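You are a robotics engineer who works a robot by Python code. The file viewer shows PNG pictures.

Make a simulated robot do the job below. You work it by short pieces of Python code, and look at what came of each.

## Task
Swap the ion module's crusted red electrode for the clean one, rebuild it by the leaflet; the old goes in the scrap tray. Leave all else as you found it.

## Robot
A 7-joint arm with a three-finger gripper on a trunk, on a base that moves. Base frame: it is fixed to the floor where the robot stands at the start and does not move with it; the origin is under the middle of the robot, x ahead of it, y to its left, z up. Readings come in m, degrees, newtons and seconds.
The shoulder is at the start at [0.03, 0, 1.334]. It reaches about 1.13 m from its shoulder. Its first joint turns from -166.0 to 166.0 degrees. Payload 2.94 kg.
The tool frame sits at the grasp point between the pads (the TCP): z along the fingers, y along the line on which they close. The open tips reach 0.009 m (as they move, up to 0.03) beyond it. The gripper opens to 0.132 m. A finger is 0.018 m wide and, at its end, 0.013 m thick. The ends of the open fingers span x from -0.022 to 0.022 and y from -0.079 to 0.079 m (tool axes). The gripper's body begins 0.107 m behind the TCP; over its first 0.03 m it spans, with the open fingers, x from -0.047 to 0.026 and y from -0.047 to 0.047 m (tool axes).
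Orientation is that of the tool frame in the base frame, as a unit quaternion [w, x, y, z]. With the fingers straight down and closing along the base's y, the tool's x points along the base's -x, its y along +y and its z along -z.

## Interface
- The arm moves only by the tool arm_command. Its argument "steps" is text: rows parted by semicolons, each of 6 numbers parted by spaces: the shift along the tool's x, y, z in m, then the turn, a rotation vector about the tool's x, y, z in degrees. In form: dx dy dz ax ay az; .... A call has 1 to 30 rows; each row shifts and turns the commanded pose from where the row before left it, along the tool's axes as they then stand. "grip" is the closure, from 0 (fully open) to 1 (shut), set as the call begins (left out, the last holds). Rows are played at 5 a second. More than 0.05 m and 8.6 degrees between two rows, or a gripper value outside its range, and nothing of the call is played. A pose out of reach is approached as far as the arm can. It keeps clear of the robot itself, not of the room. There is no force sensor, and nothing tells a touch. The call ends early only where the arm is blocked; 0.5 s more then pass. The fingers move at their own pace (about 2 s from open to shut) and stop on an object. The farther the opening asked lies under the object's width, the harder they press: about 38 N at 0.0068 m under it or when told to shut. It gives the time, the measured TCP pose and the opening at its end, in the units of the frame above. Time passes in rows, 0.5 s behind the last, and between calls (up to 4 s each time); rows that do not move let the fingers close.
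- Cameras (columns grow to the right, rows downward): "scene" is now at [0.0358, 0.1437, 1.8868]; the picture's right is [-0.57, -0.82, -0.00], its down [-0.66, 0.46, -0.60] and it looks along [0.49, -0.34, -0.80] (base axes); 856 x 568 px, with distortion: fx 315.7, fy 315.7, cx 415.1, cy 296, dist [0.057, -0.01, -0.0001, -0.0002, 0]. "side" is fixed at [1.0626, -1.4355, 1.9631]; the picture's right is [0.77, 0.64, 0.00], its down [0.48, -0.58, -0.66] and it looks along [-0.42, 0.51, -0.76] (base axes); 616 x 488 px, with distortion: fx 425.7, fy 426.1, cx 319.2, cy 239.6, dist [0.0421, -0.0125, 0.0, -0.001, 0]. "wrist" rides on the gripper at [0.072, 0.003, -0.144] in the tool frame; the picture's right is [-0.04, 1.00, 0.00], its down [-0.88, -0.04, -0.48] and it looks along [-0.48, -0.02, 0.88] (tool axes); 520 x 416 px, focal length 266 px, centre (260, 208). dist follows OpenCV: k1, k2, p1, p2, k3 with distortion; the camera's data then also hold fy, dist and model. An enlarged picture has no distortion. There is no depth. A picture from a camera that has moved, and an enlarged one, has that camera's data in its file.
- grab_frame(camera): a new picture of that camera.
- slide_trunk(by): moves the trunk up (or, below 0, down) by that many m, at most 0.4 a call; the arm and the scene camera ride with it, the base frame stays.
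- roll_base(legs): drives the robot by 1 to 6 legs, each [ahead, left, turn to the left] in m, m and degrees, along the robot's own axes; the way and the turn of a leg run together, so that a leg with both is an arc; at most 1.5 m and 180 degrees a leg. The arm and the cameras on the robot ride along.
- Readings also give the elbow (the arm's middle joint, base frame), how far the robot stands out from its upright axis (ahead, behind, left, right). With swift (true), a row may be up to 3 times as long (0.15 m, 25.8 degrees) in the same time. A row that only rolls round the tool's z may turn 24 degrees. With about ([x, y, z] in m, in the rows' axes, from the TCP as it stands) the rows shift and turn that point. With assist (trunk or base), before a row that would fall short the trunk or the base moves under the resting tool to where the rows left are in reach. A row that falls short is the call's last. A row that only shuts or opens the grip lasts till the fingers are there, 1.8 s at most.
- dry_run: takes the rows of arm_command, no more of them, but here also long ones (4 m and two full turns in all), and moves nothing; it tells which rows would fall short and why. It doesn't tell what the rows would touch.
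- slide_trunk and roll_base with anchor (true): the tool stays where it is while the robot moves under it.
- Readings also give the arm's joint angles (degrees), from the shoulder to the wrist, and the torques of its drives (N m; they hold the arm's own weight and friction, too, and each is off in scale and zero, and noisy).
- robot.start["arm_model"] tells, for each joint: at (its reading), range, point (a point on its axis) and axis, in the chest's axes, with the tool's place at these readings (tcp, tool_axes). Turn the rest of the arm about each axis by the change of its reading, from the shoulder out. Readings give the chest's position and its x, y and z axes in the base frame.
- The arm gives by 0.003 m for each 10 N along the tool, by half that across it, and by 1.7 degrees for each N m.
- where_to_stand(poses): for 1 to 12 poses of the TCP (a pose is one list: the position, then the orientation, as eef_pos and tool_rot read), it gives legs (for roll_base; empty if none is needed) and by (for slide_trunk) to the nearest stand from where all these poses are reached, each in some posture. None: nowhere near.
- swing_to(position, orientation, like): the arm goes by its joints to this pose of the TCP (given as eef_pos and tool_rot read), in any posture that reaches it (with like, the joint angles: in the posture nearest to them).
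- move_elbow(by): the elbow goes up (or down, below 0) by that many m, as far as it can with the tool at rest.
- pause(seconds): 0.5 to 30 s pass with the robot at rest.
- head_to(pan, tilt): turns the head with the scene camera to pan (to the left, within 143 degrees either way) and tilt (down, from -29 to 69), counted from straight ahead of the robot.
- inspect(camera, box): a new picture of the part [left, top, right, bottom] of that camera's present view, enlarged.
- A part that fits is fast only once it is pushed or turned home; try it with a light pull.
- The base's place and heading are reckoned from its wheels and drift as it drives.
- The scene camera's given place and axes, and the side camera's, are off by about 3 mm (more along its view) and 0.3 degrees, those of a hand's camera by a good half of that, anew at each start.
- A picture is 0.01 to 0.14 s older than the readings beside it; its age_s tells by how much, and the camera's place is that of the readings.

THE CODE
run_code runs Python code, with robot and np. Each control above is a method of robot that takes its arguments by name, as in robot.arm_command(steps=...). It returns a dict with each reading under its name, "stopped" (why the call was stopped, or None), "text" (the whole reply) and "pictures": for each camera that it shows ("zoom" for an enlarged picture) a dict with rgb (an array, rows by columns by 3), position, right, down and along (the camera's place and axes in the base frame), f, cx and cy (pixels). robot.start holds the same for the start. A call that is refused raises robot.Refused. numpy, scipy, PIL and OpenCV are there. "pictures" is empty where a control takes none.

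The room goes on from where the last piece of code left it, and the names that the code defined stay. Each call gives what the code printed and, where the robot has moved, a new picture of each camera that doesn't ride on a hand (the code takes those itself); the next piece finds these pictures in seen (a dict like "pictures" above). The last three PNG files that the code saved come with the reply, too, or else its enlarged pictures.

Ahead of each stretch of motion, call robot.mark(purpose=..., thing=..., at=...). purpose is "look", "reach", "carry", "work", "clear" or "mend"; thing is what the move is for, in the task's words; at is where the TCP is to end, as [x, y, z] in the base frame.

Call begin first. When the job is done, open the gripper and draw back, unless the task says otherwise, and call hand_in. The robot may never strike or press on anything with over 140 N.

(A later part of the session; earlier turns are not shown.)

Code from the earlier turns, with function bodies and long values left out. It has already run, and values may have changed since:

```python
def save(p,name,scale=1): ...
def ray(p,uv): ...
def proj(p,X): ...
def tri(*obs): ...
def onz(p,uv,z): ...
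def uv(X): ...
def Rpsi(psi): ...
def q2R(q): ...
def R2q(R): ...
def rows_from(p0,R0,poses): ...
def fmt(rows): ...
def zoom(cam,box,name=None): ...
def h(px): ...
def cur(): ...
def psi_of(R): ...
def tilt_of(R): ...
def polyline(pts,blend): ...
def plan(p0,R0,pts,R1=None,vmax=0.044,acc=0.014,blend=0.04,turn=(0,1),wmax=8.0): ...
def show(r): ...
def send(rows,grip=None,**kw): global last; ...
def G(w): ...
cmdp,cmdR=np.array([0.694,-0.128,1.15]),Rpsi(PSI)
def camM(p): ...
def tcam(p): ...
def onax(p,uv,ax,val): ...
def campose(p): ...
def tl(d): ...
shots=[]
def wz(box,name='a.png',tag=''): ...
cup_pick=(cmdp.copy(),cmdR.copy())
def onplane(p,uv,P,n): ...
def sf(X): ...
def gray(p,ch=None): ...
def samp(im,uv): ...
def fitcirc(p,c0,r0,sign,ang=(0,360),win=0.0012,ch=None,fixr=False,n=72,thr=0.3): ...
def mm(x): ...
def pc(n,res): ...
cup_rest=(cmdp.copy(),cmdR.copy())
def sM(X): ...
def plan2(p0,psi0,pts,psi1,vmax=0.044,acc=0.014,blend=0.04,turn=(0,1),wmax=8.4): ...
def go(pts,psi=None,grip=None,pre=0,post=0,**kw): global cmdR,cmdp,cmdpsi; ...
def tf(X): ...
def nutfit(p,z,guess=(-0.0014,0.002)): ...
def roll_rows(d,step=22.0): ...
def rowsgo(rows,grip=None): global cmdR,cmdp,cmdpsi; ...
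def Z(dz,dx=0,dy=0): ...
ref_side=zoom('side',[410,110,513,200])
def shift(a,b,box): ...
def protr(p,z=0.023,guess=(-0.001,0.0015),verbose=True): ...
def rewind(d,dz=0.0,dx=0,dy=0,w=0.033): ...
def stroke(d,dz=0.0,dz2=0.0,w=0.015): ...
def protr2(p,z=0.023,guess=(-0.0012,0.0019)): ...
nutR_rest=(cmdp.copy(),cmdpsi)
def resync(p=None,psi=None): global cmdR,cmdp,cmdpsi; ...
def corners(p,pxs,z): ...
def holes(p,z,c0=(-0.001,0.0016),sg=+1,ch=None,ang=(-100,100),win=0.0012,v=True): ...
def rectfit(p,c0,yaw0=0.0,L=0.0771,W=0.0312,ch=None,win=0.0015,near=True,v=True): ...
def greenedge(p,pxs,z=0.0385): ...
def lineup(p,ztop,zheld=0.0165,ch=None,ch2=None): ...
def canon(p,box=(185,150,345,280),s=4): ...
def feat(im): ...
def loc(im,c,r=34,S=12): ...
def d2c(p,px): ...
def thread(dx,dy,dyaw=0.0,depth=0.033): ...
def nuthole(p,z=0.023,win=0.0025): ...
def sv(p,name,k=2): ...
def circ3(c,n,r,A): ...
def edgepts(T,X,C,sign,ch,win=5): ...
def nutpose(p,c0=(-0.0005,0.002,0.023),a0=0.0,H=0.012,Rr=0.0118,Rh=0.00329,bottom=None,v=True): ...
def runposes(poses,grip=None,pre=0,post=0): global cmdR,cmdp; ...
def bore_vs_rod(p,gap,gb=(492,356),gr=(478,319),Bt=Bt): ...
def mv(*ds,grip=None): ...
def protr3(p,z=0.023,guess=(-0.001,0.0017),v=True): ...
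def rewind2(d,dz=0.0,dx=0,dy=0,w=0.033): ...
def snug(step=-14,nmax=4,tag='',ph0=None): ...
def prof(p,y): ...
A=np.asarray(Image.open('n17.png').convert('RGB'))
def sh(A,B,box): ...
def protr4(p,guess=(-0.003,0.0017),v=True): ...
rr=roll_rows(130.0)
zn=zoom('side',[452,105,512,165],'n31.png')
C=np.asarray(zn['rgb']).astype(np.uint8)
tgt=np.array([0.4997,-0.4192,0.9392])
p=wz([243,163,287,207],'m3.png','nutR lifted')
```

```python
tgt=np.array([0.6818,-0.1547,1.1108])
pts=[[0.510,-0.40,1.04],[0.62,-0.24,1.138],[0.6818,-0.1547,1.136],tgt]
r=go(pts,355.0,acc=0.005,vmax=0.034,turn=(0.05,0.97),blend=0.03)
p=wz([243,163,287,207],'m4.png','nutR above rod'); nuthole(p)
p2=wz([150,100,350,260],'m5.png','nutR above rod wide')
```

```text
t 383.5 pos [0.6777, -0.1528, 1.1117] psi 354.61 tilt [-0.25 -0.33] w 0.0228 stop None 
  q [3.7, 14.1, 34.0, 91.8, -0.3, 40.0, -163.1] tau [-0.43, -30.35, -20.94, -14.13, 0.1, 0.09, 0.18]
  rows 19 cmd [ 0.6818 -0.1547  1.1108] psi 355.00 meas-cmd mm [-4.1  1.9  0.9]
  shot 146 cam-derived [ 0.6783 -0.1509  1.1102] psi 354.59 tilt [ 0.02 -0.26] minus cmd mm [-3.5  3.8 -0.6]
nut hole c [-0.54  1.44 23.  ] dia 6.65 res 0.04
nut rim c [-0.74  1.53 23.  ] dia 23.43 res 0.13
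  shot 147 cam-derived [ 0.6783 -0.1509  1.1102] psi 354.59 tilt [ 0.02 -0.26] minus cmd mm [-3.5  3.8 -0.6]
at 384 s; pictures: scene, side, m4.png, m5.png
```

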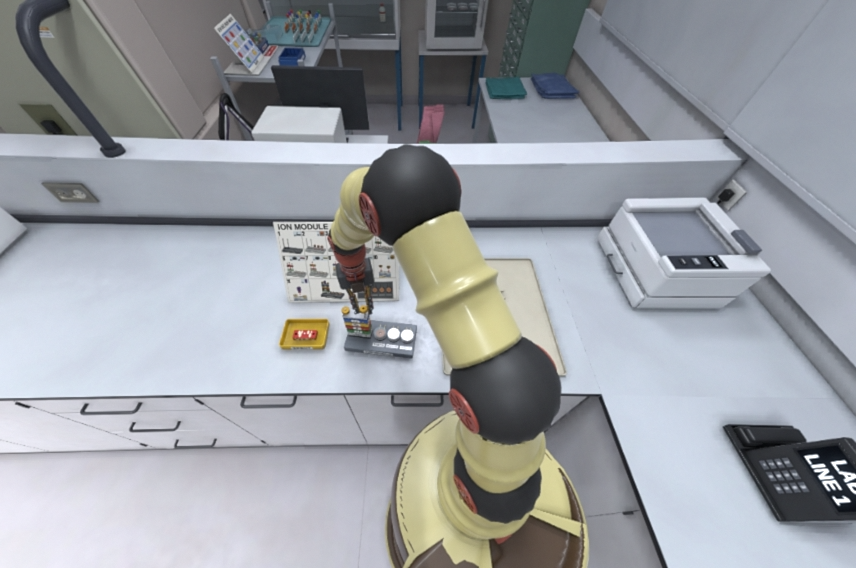

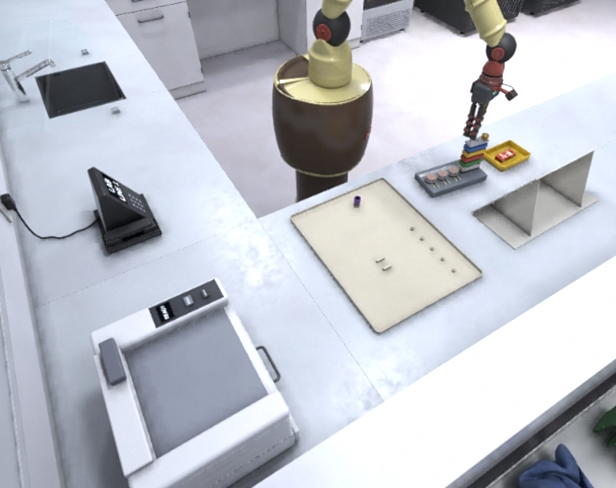

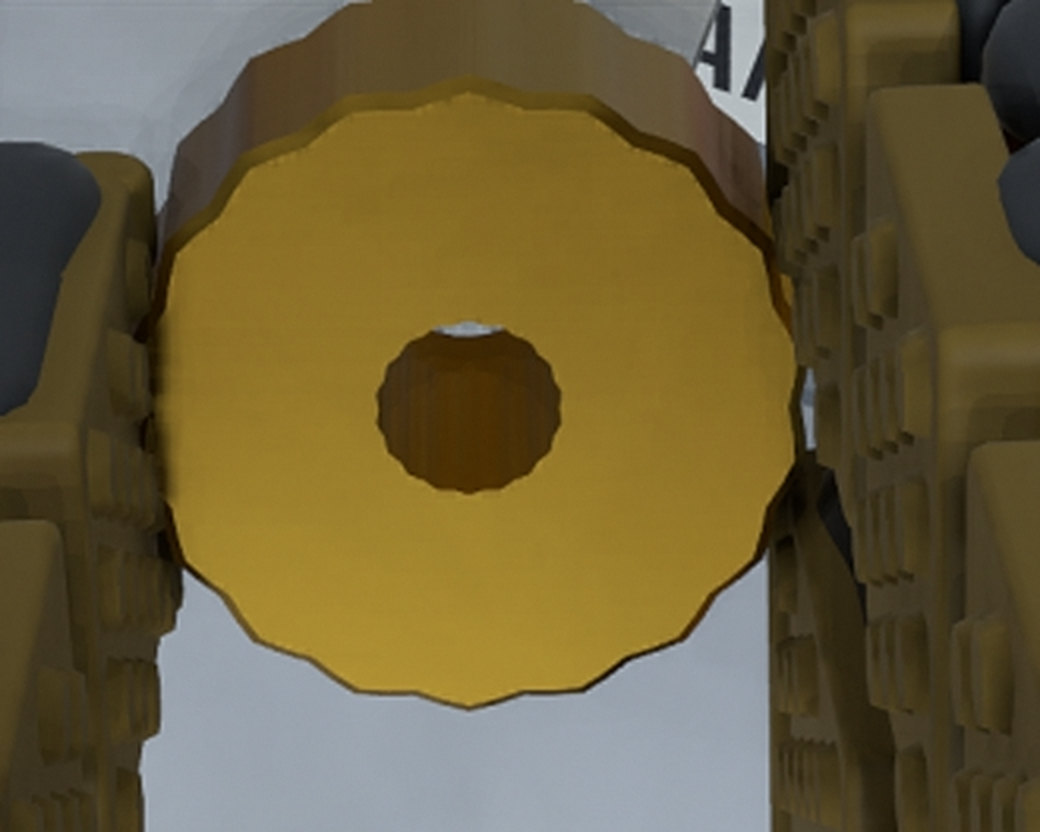

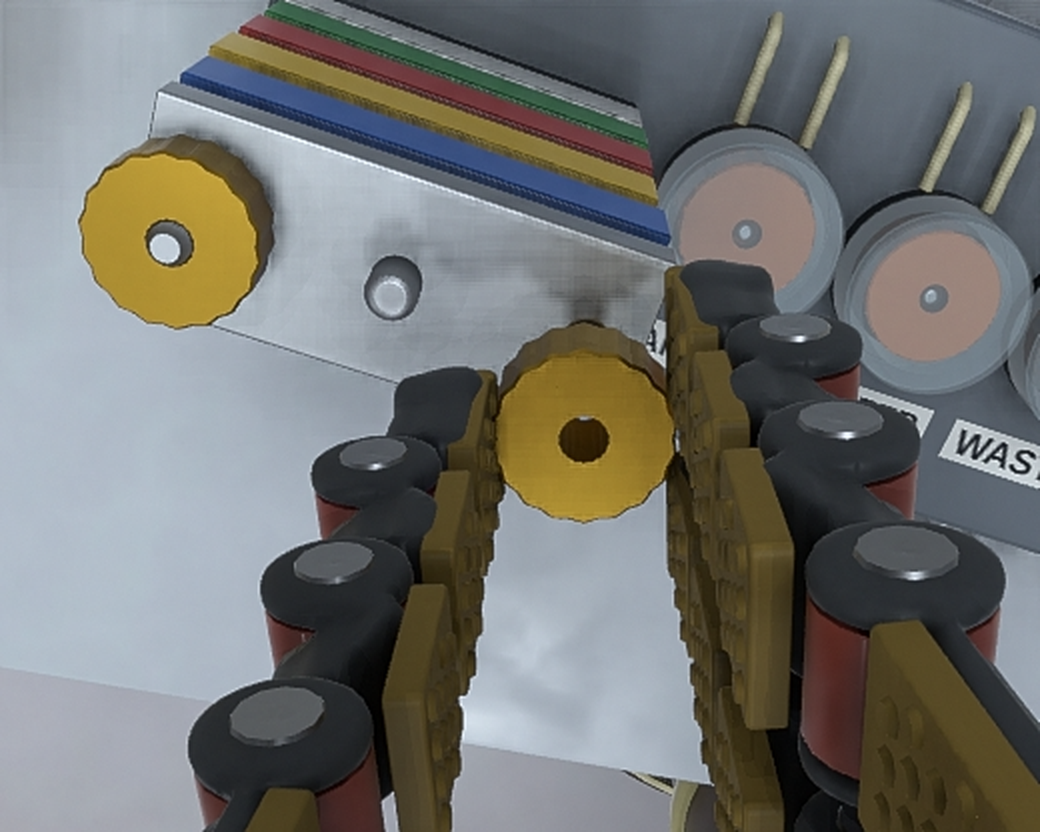

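```python
pl=wz([160,130,204,165],'m6.png','left tip')
pm=wz([243,148,287,183],'m7.png','rod base R')
T=tcam(pl); Tw=tcam(p2); P,R=campose(pl)
for z in (0.038,0.039,0.040,0.041):
    c0=onz(Tw,h((163,247)),z)
    a=fitcirc(T,c0,0.002,-1,win=0.0006,ch=(0,0,1)); 
    for hd in (62.8,63.1):
        d=R.T@(0.0597*np.array([np.cos(np.radians(hd)),np.sin(np.radians(hd)),0]))
        print('left tip',mm(a[0]),mm(2*a[1]),'hd',hd,'-> right tip',mm(a[0]-d))
    b=fitcirc(T,a[0]+[0,0,0.0027],0.0118,-1,win=0.001,ang=(170,330),ch=(1,0,-1)); pc('   left nut rim',b)
print([ (i,shots[i][1]['f']) for i in range(7,21)])
```

```text
shot 148 cam-derived [ 0.6783 -0.1509  1.1102] psi 354.59 tilt [ 0.02 -0.26] minus cmd mm [-3.5  3.8 -0.6]
  shot 149 cam-derived [ 0.6783 -0.1509  1.1102] psi 354.59 tilt [ 0.02 -0.26] minus cmd mm [-3.5  3.8 -0.6]
left tip [ 23.06 -53.46  38.  ] 3.92 hd 62.8 -> right tip [ 0.9   1.97 38.23]
left tip [ 23.06 -53.46  38.  ] 3.92 hd 63.1 -> right tip [ 1.19  2.09 38.23]
   left nut rim c [ 23.2  -53.36  40.7 ] dia 24.23 res 0.13
left tip [ 22.79 -53.77  39.  ] 3.94 hd 62.8 -> right tip [ 0.63  1.66 39.23]
left tip [ 22.79 -53.77  39.  ] 3.94 hd 63.1 -> right tip [ 0.92  1.78 39.23]
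   left nut rim c [ 22.94 -53.67  41.7 ] dia 24.36 res 0.13
left tip [ 22.53 -54.08  40.  ] 3.96 hd 62.8 -> right tip [ 0.36  1.35 40.23]
left tip [ 22.53 -54.08  40.  ] 3.96 hd 63.1 -> right tip [ 0.65  1.47 40.23]
   left nut rim c [ 22.65 -54.08  42.7 ] dia 24.33 res 0.13
left tip [ 22.26 -54.39  41.  ] 3.99 hd 62.8 -> right tip [ 0.09  1.04 41.23]
left tip [ 22.26 -54.39  41.  ] 3.99 hd 63.1 -> right tip [ 0.38  1.16 41.23]
   left nut rim c [ 22.41 -54.28  43.7 ] dia 24.62 res 0.13
[(7, 921.6), (8, 921.6), (9, 921.6), (10, 921.6), (11, 921.6), (12, 2513.5), (13, 2513.5), (14, 2513.5), (15, 2513.5), (16, 2513.5), (17, 921.6), (18, 2513.5), (19, 2513.5), (20, 921.6)]
at 384 s; pictures: m6.png, m7.png
```

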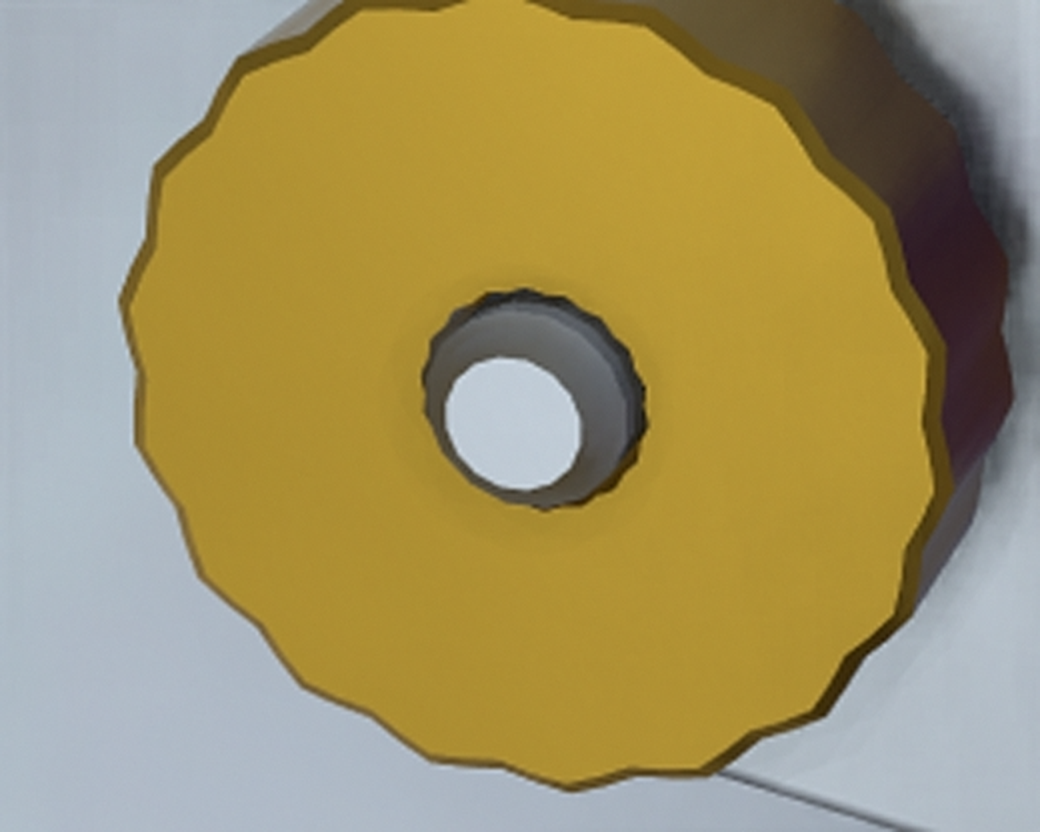

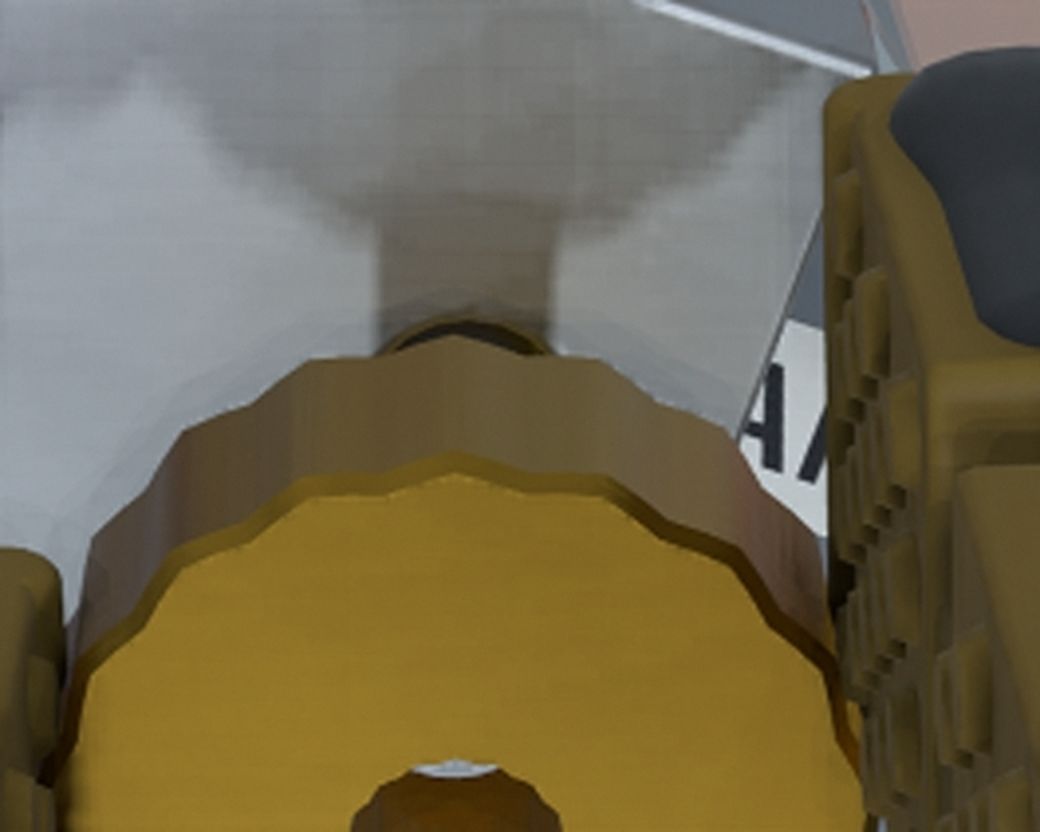

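```python
def rtip(z,hd=62.9,box=[160,130,204,165]):
    pl=wz(box,'m6.png','left tip'); T=tcam(pl); P,R=campose(pl); best=None
    for dx in (-0.001,0,0.001):
        for dy in (-0.001,0,0.001):
            a=fitcirc(T,[0.0222+dx,-0.0539+dy,z],0.002,-1,win=0.0008,ch=(0,0,1)); sc=a[2]+abs(a[1]-0.00198)
            if best is None or sc<best[0]: best=(sc,a)
    a=best[1]; d=R.T@(0.0597*np.array([np.cos(np.radians(hd)),np.sin(np.radians(hd)),0]))
    print('left tip',mm(a[0]),mm(2*a[1]),mm(a[2]),'-> right tip',mm(a[0]-d)); return a[0]-d
r=rowsgo([Z(0.001,0.0005,0),Z(0.001)])
t=rtip(0.0377)
p=wz([243,163,287,207],'m8.png','nutR nearer')
pm=wz([243,148,287,183],'m9.png','rod base R')
```

```text
t 384.2 pos [0.6794, -0.1533, 1.1099] psi 354.61 tilt [-0.36 -0.33] w 0.0228 stop None 
  q [3.7, 14.4, 34.0, 91.5, -0.3, 40.0, -163.1] tau [-0.34, -30.2, -20.86, -15.03, -0.04, 0.02, 0.22]
  rows 2 cmd [ 0.6823 -0.1547  1.1088] psi 355.00 meas-cmd mm [-2.9  1.4  1.1] dpsi -0.39
  shot 150 cam-derived [ 0.6796 -0.1508  1.1102] psi 354.68 tilt [ 0.01 -0.32] minus cmd mm [-2.7  3.9  1.4]
left tip [ 21.79 -54.21  37.7 ] 3.94 0.01 -> right tip [-0.36  1.23 37.99]
  shot 151 cam-derived [ 0.6796 -0.1508  1.1102] psi 354.68 tilt [ 0.01 -0.32] minus cmd mm [-2.7  3.9  1.4]
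  shot 152 cam-derived [ 0.6796 -0.1508  1.1102] psi 354.68 tilt [ 0.01 -0.32] minus cmd mm [-2.7  3.9  1.4]
at 384 s; pictures: scene, side, m6.png, m8.png, m9.png
```

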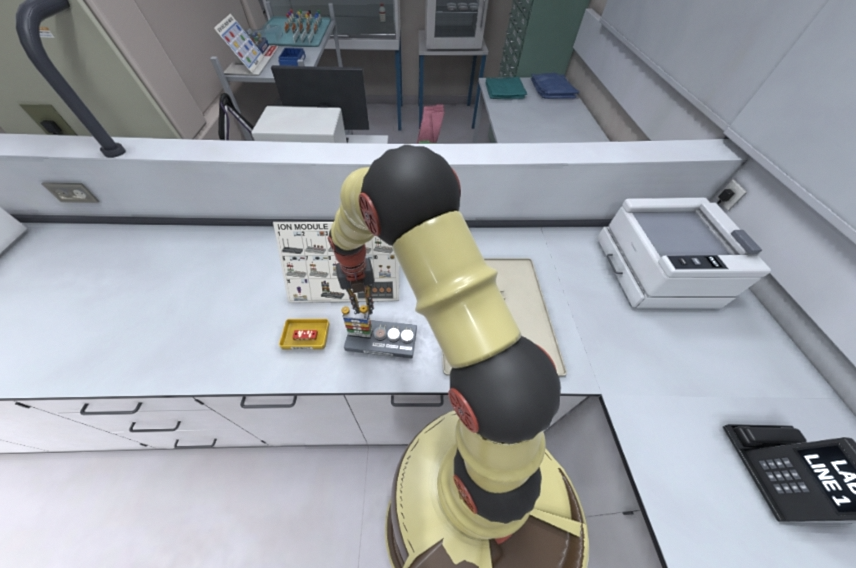

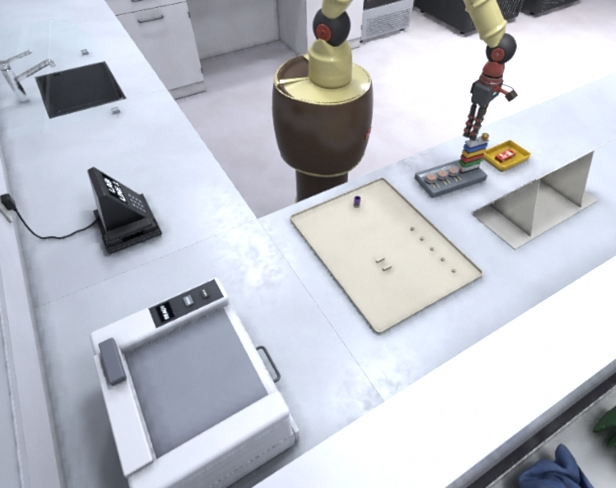

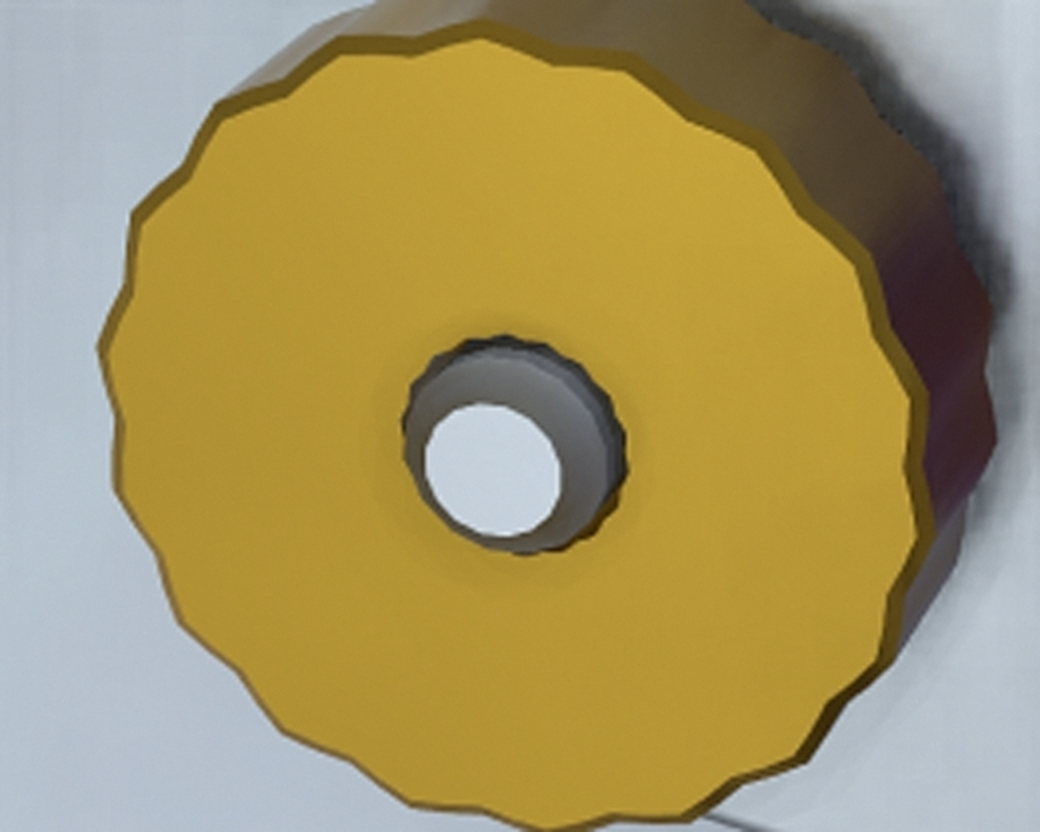

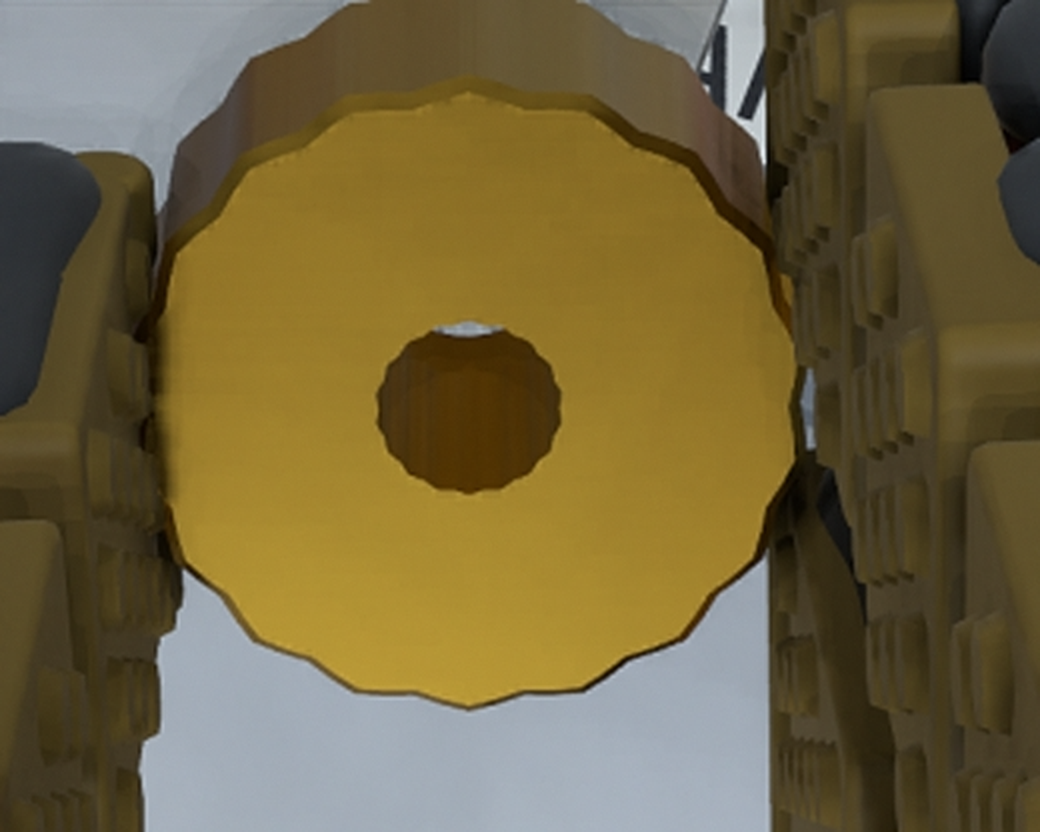

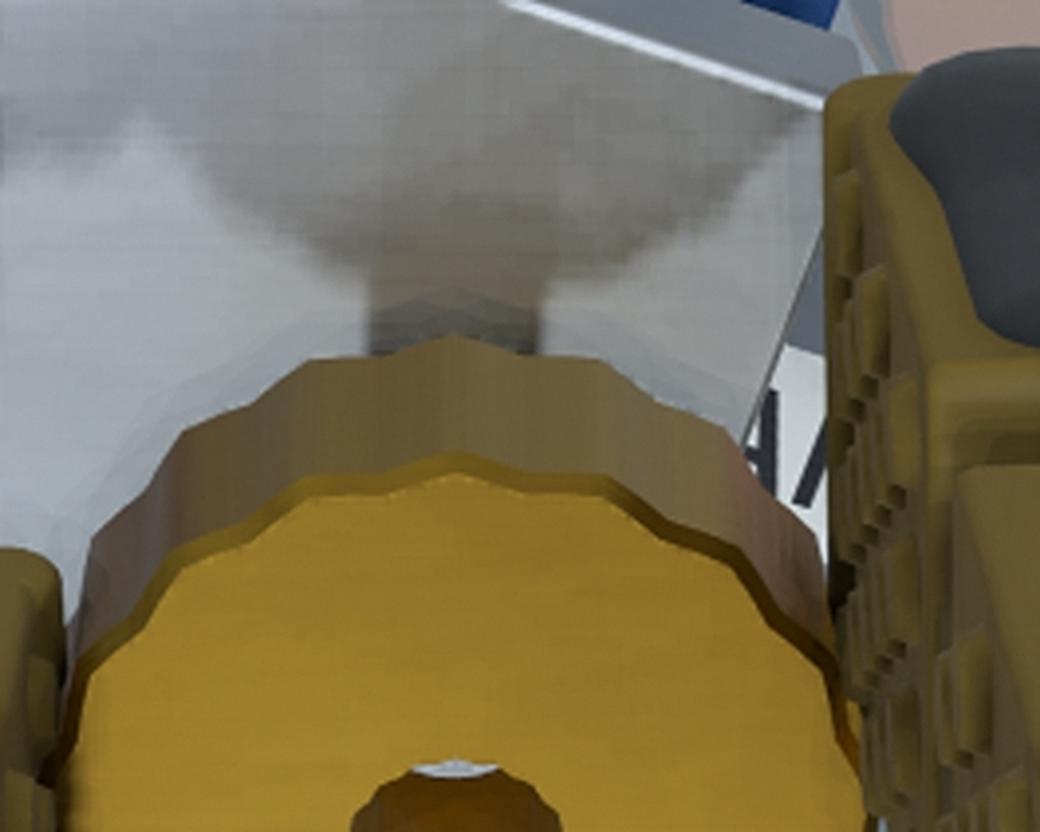

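```python
r=rowsgo([Z(0.0012,-0.0002,0),Z(0.0012,-0.0002,0),Z(0.0013),Z(0.0013)])
p=wz([243,163,287,207],'m10.png','nutR entered')
```

```text
t 385.4 pos [0.6793, -0.154, 1.1046] psi 354.61 tilt [-0.35 -0.21] w 0.0228 stop None 
  q [3.9, 14.8, 34.2, 91.4, -0.2, 39.5, -163.3] tau [0.5, -30.05, -21.11, -15.28, 0.01, 0.03, 0.07]
  rows 4 cmd [ 0.6819 -0.1547  1.1038] psi 355.00 meas-cmd mm [-2.6  0.7  0.8] dpsi -0.39
  shot 153 cam-derived [ 0.6801 -0.1521  1.1042] psi 354.61 tilt [-0.05 -0.23] minus cmd mm [-1.8  2.6  0.4]
at 385 s; pictures: scene, side, m10.png
```

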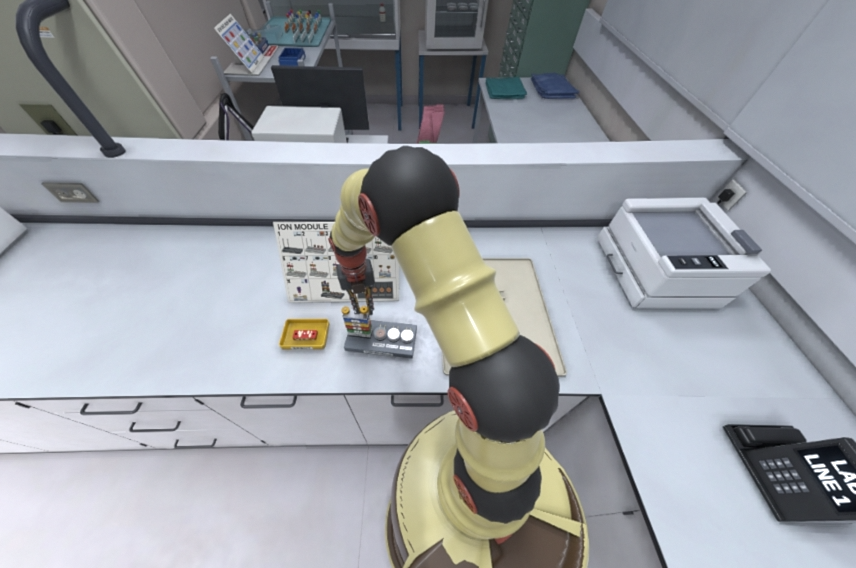

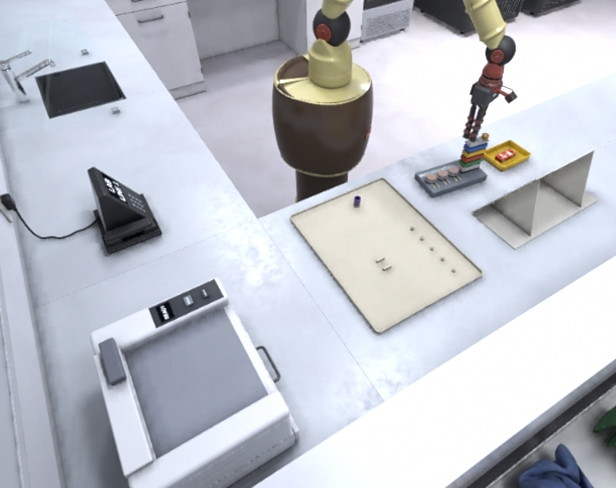

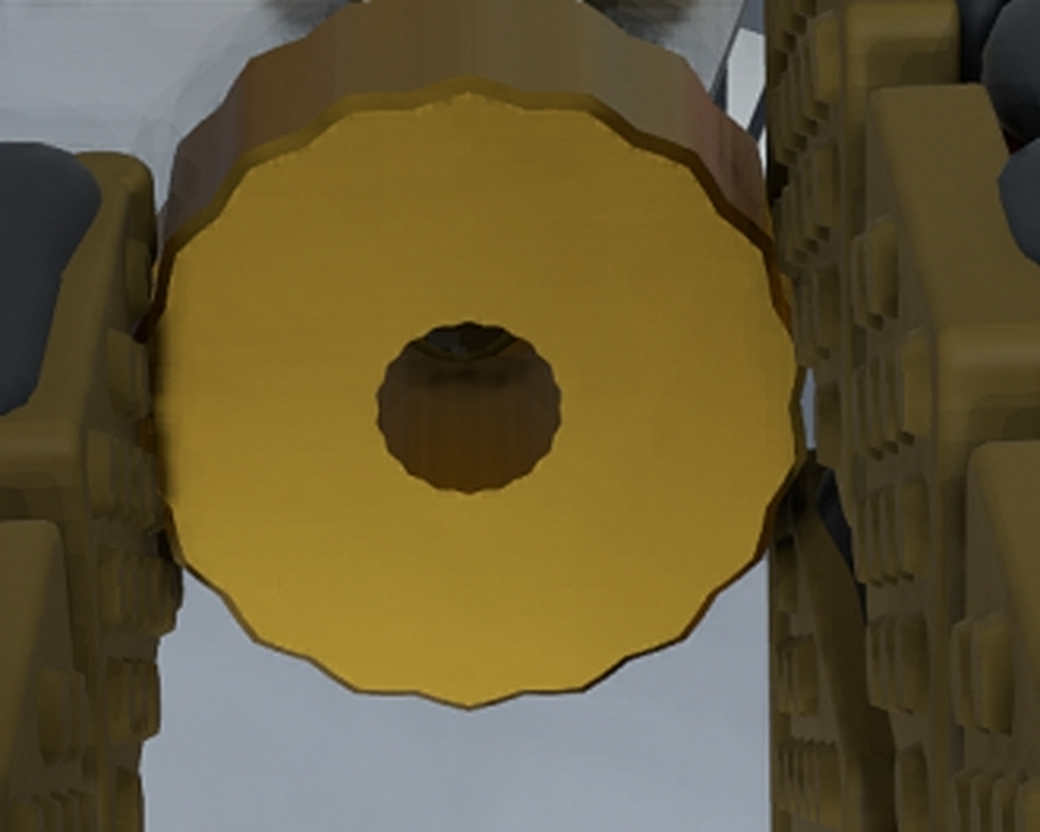

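```python
r=rowsgo([Z(0.002),Z(0.003),Z(0.0025),Z(0.0016),Z(0.001)])
p=wz([243,163,287,207],'m11.png','nutR at thread start'); pr,ph=protr4(p,guess=(-0.0012,0.0016))
if -0.0022<pr<-0.001 and r['eef_pos'][2]-cmdp[2]<0.0035:
    robot.mark(purpose='work',thing='right thumb nut',at=[0.6823,-0.1547,1.0905])
    rr=roll_rows(-323.5,step=23.2); rr[5][2]=0.0004
    r=rowsgo(rr)
    p=wz([243,163,287,207],'m12.png','nutR in 1'); pr,ph=protr4(p,guess=(-0.0018,0.0016))
```

```text
t 386.5 pos [0.678, -0.1516, 1.0972] psi 354.61 tilt [-0.13 -0.22] w 0.0228 stop None 
  q [3.8, 15.3, 34.7, 91.4, -0.2, 38.4, -163.2] tau [0.28, -27.62, -19.44, -13.35, 0.07, 0.33, 0.18]
  rows 5 cmd [ 0.6819 -0.1547  1.0937] psi 355.00 meas-cmd mm [-3.9  3.1  3.5] dpsi -0.39
  shot 154 cam-derived [ 0.6785 -0.152   1.096 ] psi 354.58 tilt [ 0.09 -0.35] minus cmd mm [-3.4  2.7  2.3]
tip [ 0.21  1.49 23.  ] 3.93 0.01 hole [-0.43  1.47 23.  ] protrusion -1.47 knurl 2.7
t 389.9 pos [0.6788, -0.154, 1.0958] psi 31.32 tilt [-0.02 -0.36] w 0.0228 stop None 
  q [3.7, 15.2, 35.1, 91.1, -0.5, 38.3, 160.3] tau [-2.14, -28.29, -18.73, -11.8, 0.28, 0.87, 0.27]
  rows 15 cmd [ 0.6819 -0.1547  1.0933] psi 31.50 meas-cmd mm [-3.1  0.7  2.5] dpsi -0.18
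  shot 155 cam-derived [ 0.6791 -0.1522  1.095 ] psi 31.36 tilt [ 0.04 -0.21] minus cmd mm [-2.8  2.5  1.7]
tip [-0.26  1.53 23.  ] 3.96 0.01 hole [-0.52  1.54 23.  ] protrusion -0.6 knurl 1.1
at 390 s; pictures: scene, side, m11.png, m12.png
```

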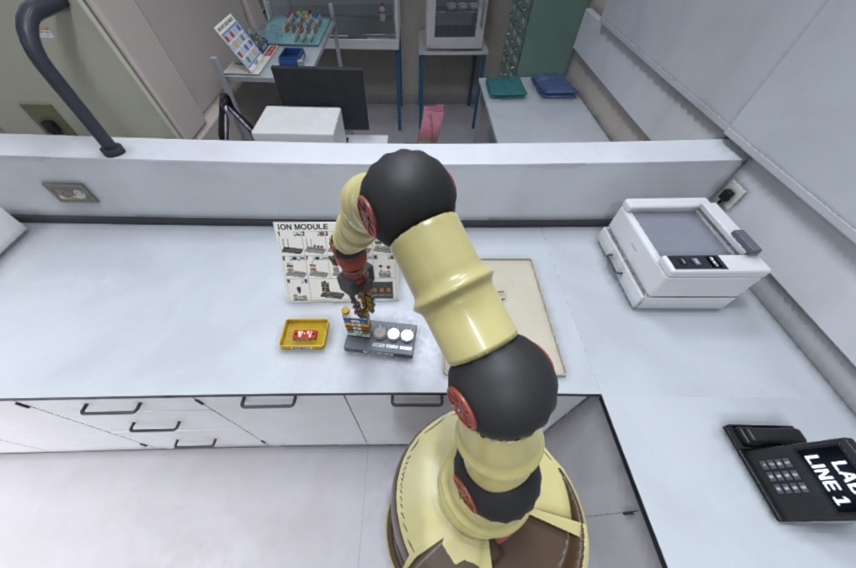

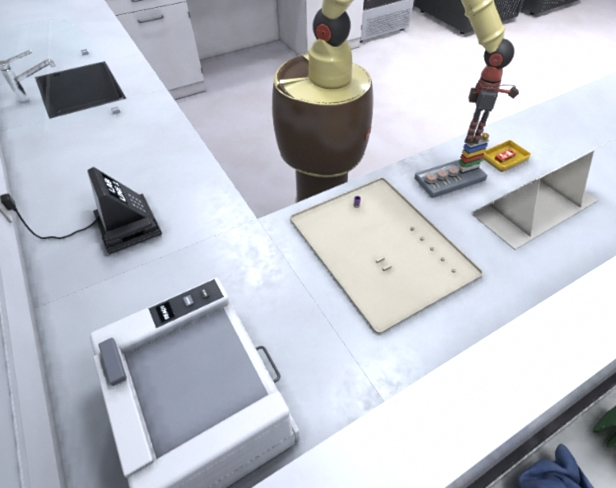

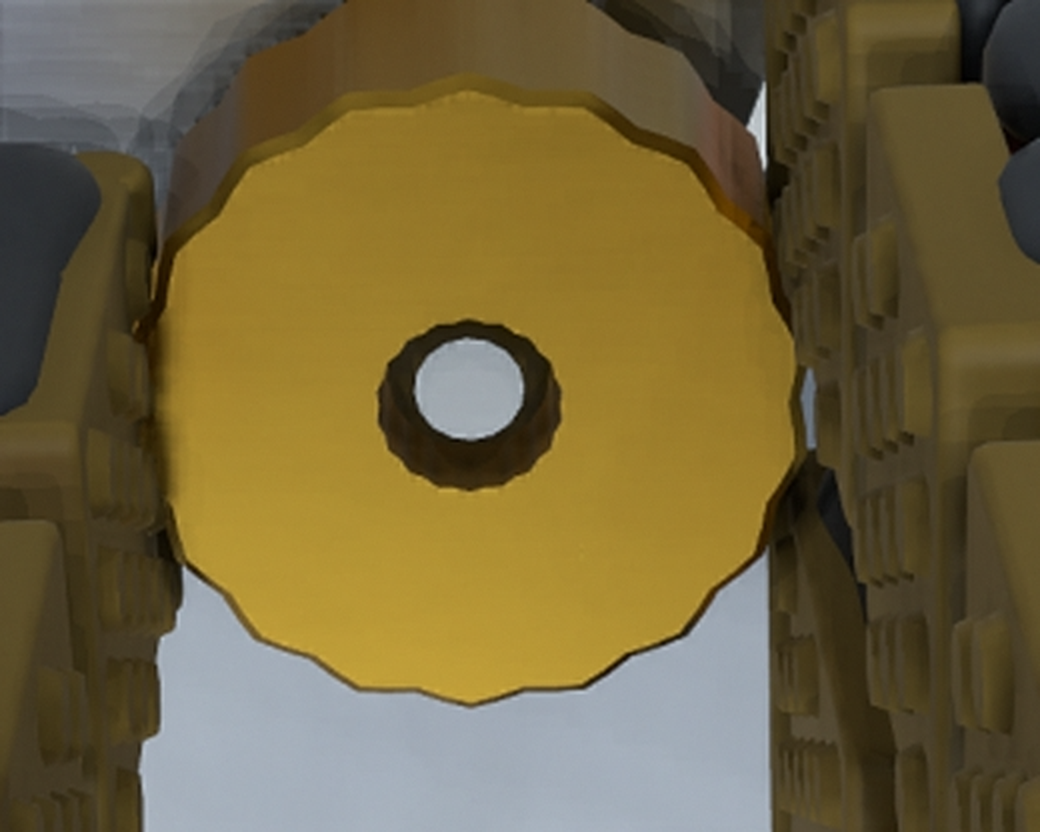

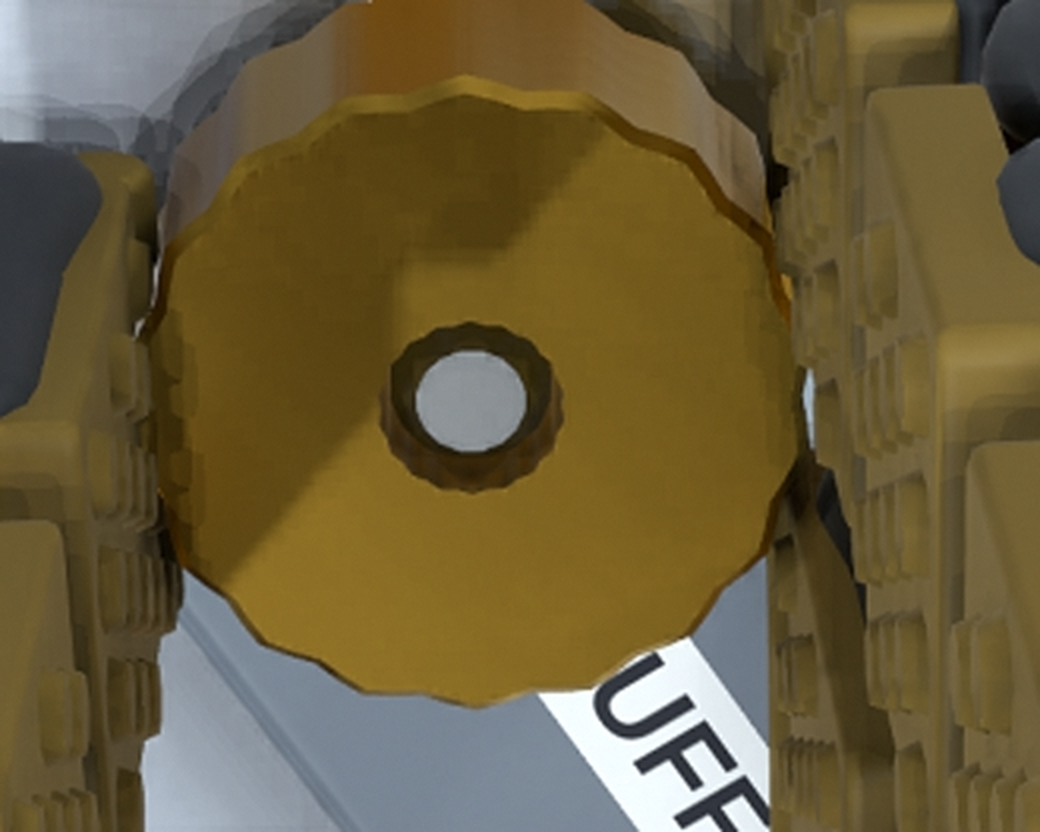

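```python
for k in (2,3,4):
    r=rewind(323.5,dx=0.0003 if k==2 else 0,dy=0.0002 if k==2 else 0)
    r=stroke(-323.5,dz=0.0008)
    p=wz([243,163,287,207],'m13.png','nutR in %d'%k); pr,ph=protr4(p,guess=(-0.0015-0.0004*k,0.0017))
    if r['stopped'] or abs(pr-(-0.00147+0.00092*k))>0.0004: print('unexpected'); break
print(shift(ref_side, zoom('side',[410,110,513,200]),(20,300,250,480)))
```

```text
t 393.9 pos [0.68, -0.1529, 1.0946] psi 354.73 tilt [-0.01 -0.23] w 0.0331 stop None 
  q [3.8, 15.5, 34.9, 91.1, -0.3, 38.2, -163.2] tau [-1.16, -30.17, -20.75, -14.09, -0.05, 0.12, 0.23]
  rows 16 cmd [ 0.6823 -0.1547  1.0933] psi 355.00 meas-cmd mm [-2.3  1.8  1.3] dpsi -0.27
t 398.2 pos [0.6799, -0.1532, 1.0931] psi 30.85 tilt [ 0.17 -0.19] w 0.0232 stop None 
  q [3.8, 15.2, 35.3, 91.1, -0.2, 38.0, 160.6] tau [-2.74, -29.63, -19.21, -12.29, 0.33, 1.36, 0.12]
  rows 16 cmd [ 0.6823 -0.1547  1.0925] psi 31.50 meas-cmd mm [-2.4  1.5  0.6] dpsi -0.65
  shot 156 cam-derived [ 0.6803 -0.1508  1.0922] psi 30.74 tilt [0.22 0.05] minus cmd mm [-1.9  3.9 -0.3]
tip [-2.36  1.44 23.  ] 4.01 0.01 hole [-2.21  1.44 23.  ] protrusion 0.34 knurl 19.5
t 402.3 pos [0.6778, -0.1525, 1.0944] psi 354.73 tilt [ 0.21 -0.35] w 0.033 stop None 
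  q [3.8, 15.3, 35.2, 91.2, -0.4, 38.0, -163.1] tau [0.33, -29.37, -21.27, -14.93, 0.21, 0.3, 0.35]
  rows 16 cmd [ 0.6823 -0.1547  1.0925] psi 355.00 meas-cmd mm [-4.5  2.2  1.9] dpsi -0.27
t 406.6 pos [0.6786, -0.1535, 1.0936] psi 31.32 tilt [ 0.06 -0.22] w 0.0233 stop None 
  q [3.8, 15.3, 35.5, 91.0, -0.2, 37.9, 160.1] tau [-0.86, -28.47, -20.67, -13.22, 0.22, 0.44, 0.07]
  rows 16 cmd [ 0.6823 -0.1547  1.0917] psi 31.50 meas-cmd mm [-3.7  1.2  1.9] dpsi -0.18
  shot 157 cam-derived [ 0.6797 -0.1514  1.0931] psi 31.22 tilt [ 0.18 -0.16] minus cmd mm [-2.5  3.4  1.4]
tip [-1.89  2.17 23.  ] 4.0 0.01 hole [-1.34  2.16 23.  ] protrusion 1.28 knurl 11.9
t 410.6 pos [0.6789, -0.1533, 1.0933] psi 355.19 tilt [ 0.1  -0.46] w 0.0332 stop None 
  q [3.7, 15.5, 35.1, 91.1, -0.6, 38.0, -163.3] tau [0.32, -30.6, -21.0, -14.05, 0.19, -0.07, 0.41]
  rows 16 cmd [ 0.6823 -0.1547  1.0917] psi 355.00 meas-cmd mm [-3.4  1.4  1.6] dpsi 0.19
t 415.1 pos [0.6799, -0.1524, 1.0914] psi 30.96 tilt [-0.11 -0.03] w 0.0232 stop None 
  q [3.9, 15.4, 35.4, 90.8, 0.1, 38.1, 160.0] tau [-0.39, -30.25, -19.97, -11.82, 0.0, 0.85, 0.19]
  rows 16 cmd [ 0.6823 -0.1547  1.0909] psi 31.50 meas-cmd mm [-2.4  2.3  0.5] dpsi -0.54
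  shot 158 cam-derived [ 0.6799 -0.1502  1.0923] psi 31.00 tilt [0.12 0.07] minus cmd mm [-2.4  4.5  1.4]
tip [-3.07  2.14 23.  ] 4.01 0.01 hole [-2.1   2.15 23.  ] protrusion 2.23 knurl 14.0
[-0.07  0.04]
at 415 s; pictures: scene, side, m13.png
```

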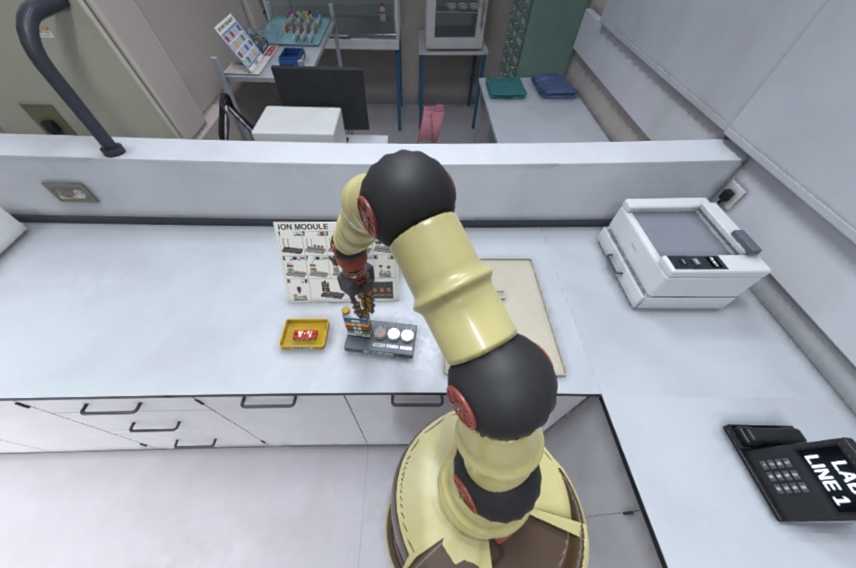

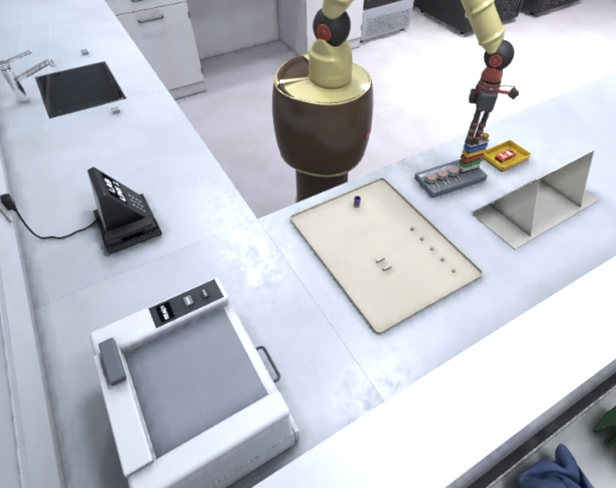

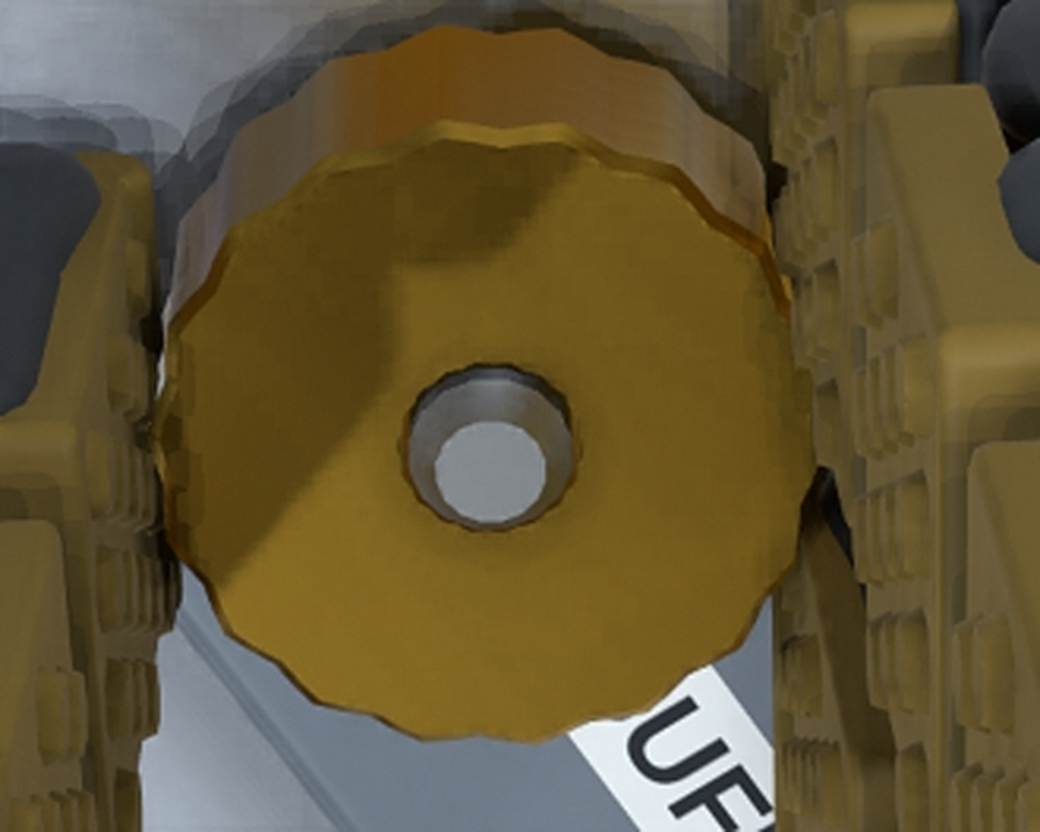

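```python
r=rewind(323.5)
r=stroke(-140,dz=0.0002)
p=wz([243,163,287,207],'m14.png','nutR in 5'); pr,ph=protr4(p,guess=(-0.0034,0.0017))
print(shift(ref_side, zoom('side',[410,110,513,200]),(20,300,250,480)))
zn=zoom('side',[452,105,512,165],'m15.png')
```

```text
t 419.2 pos [0.6796, -0.1527, 1.0921] psi 354.96 tilt [ 0.11 -0.12] w 0.0332 stop None 
  q [3.8, 15.5, 35.2, 91.1, -0.2, 37.9, -163.5] tau [-1.13, -28.45, -20.51, -13.99, 0.01, -0.13, 0.26]
  rows 16 cmd [ 0.6823 -0.1547  1.0909] psi 355.00 meas-cmd mm [-2.7  2.   1.2] dpsi -0.04
t 422.4 pos [0.6806, -0.1532, 1.0921] psi 214.44 tilt [0.33 0.1 ] w 0.0233 stop None 
  q [3.9, 15.2, 35.4, 91.3, 0.0, 37.3, -23.4] tau [0.19, -29.98, -20.79, -11.11, 0.28, 2.23, 0.22]
  rows 9 cmd [ 0.6823 -0.1547  1.0907] psi 215.00 meas-cmd mm [-1.7  1.5  1.4] dpsi -0.56
  shot 159 cam-derived [ 0.6808 -0.1526  1.09  ] psi 214.48 tilt [0.31 0.05] minus cmd mm [-1.4  2.1 -0.7]
tip [-2.08  1.88 23.  ] 4.03 0.01 hole [-0.93  1.92 23.  ] protrusion 2.65 knurl 17.7
[-0.04  0.04]
at 422 s; pictures: scene, side, m14.png, m15.png
```

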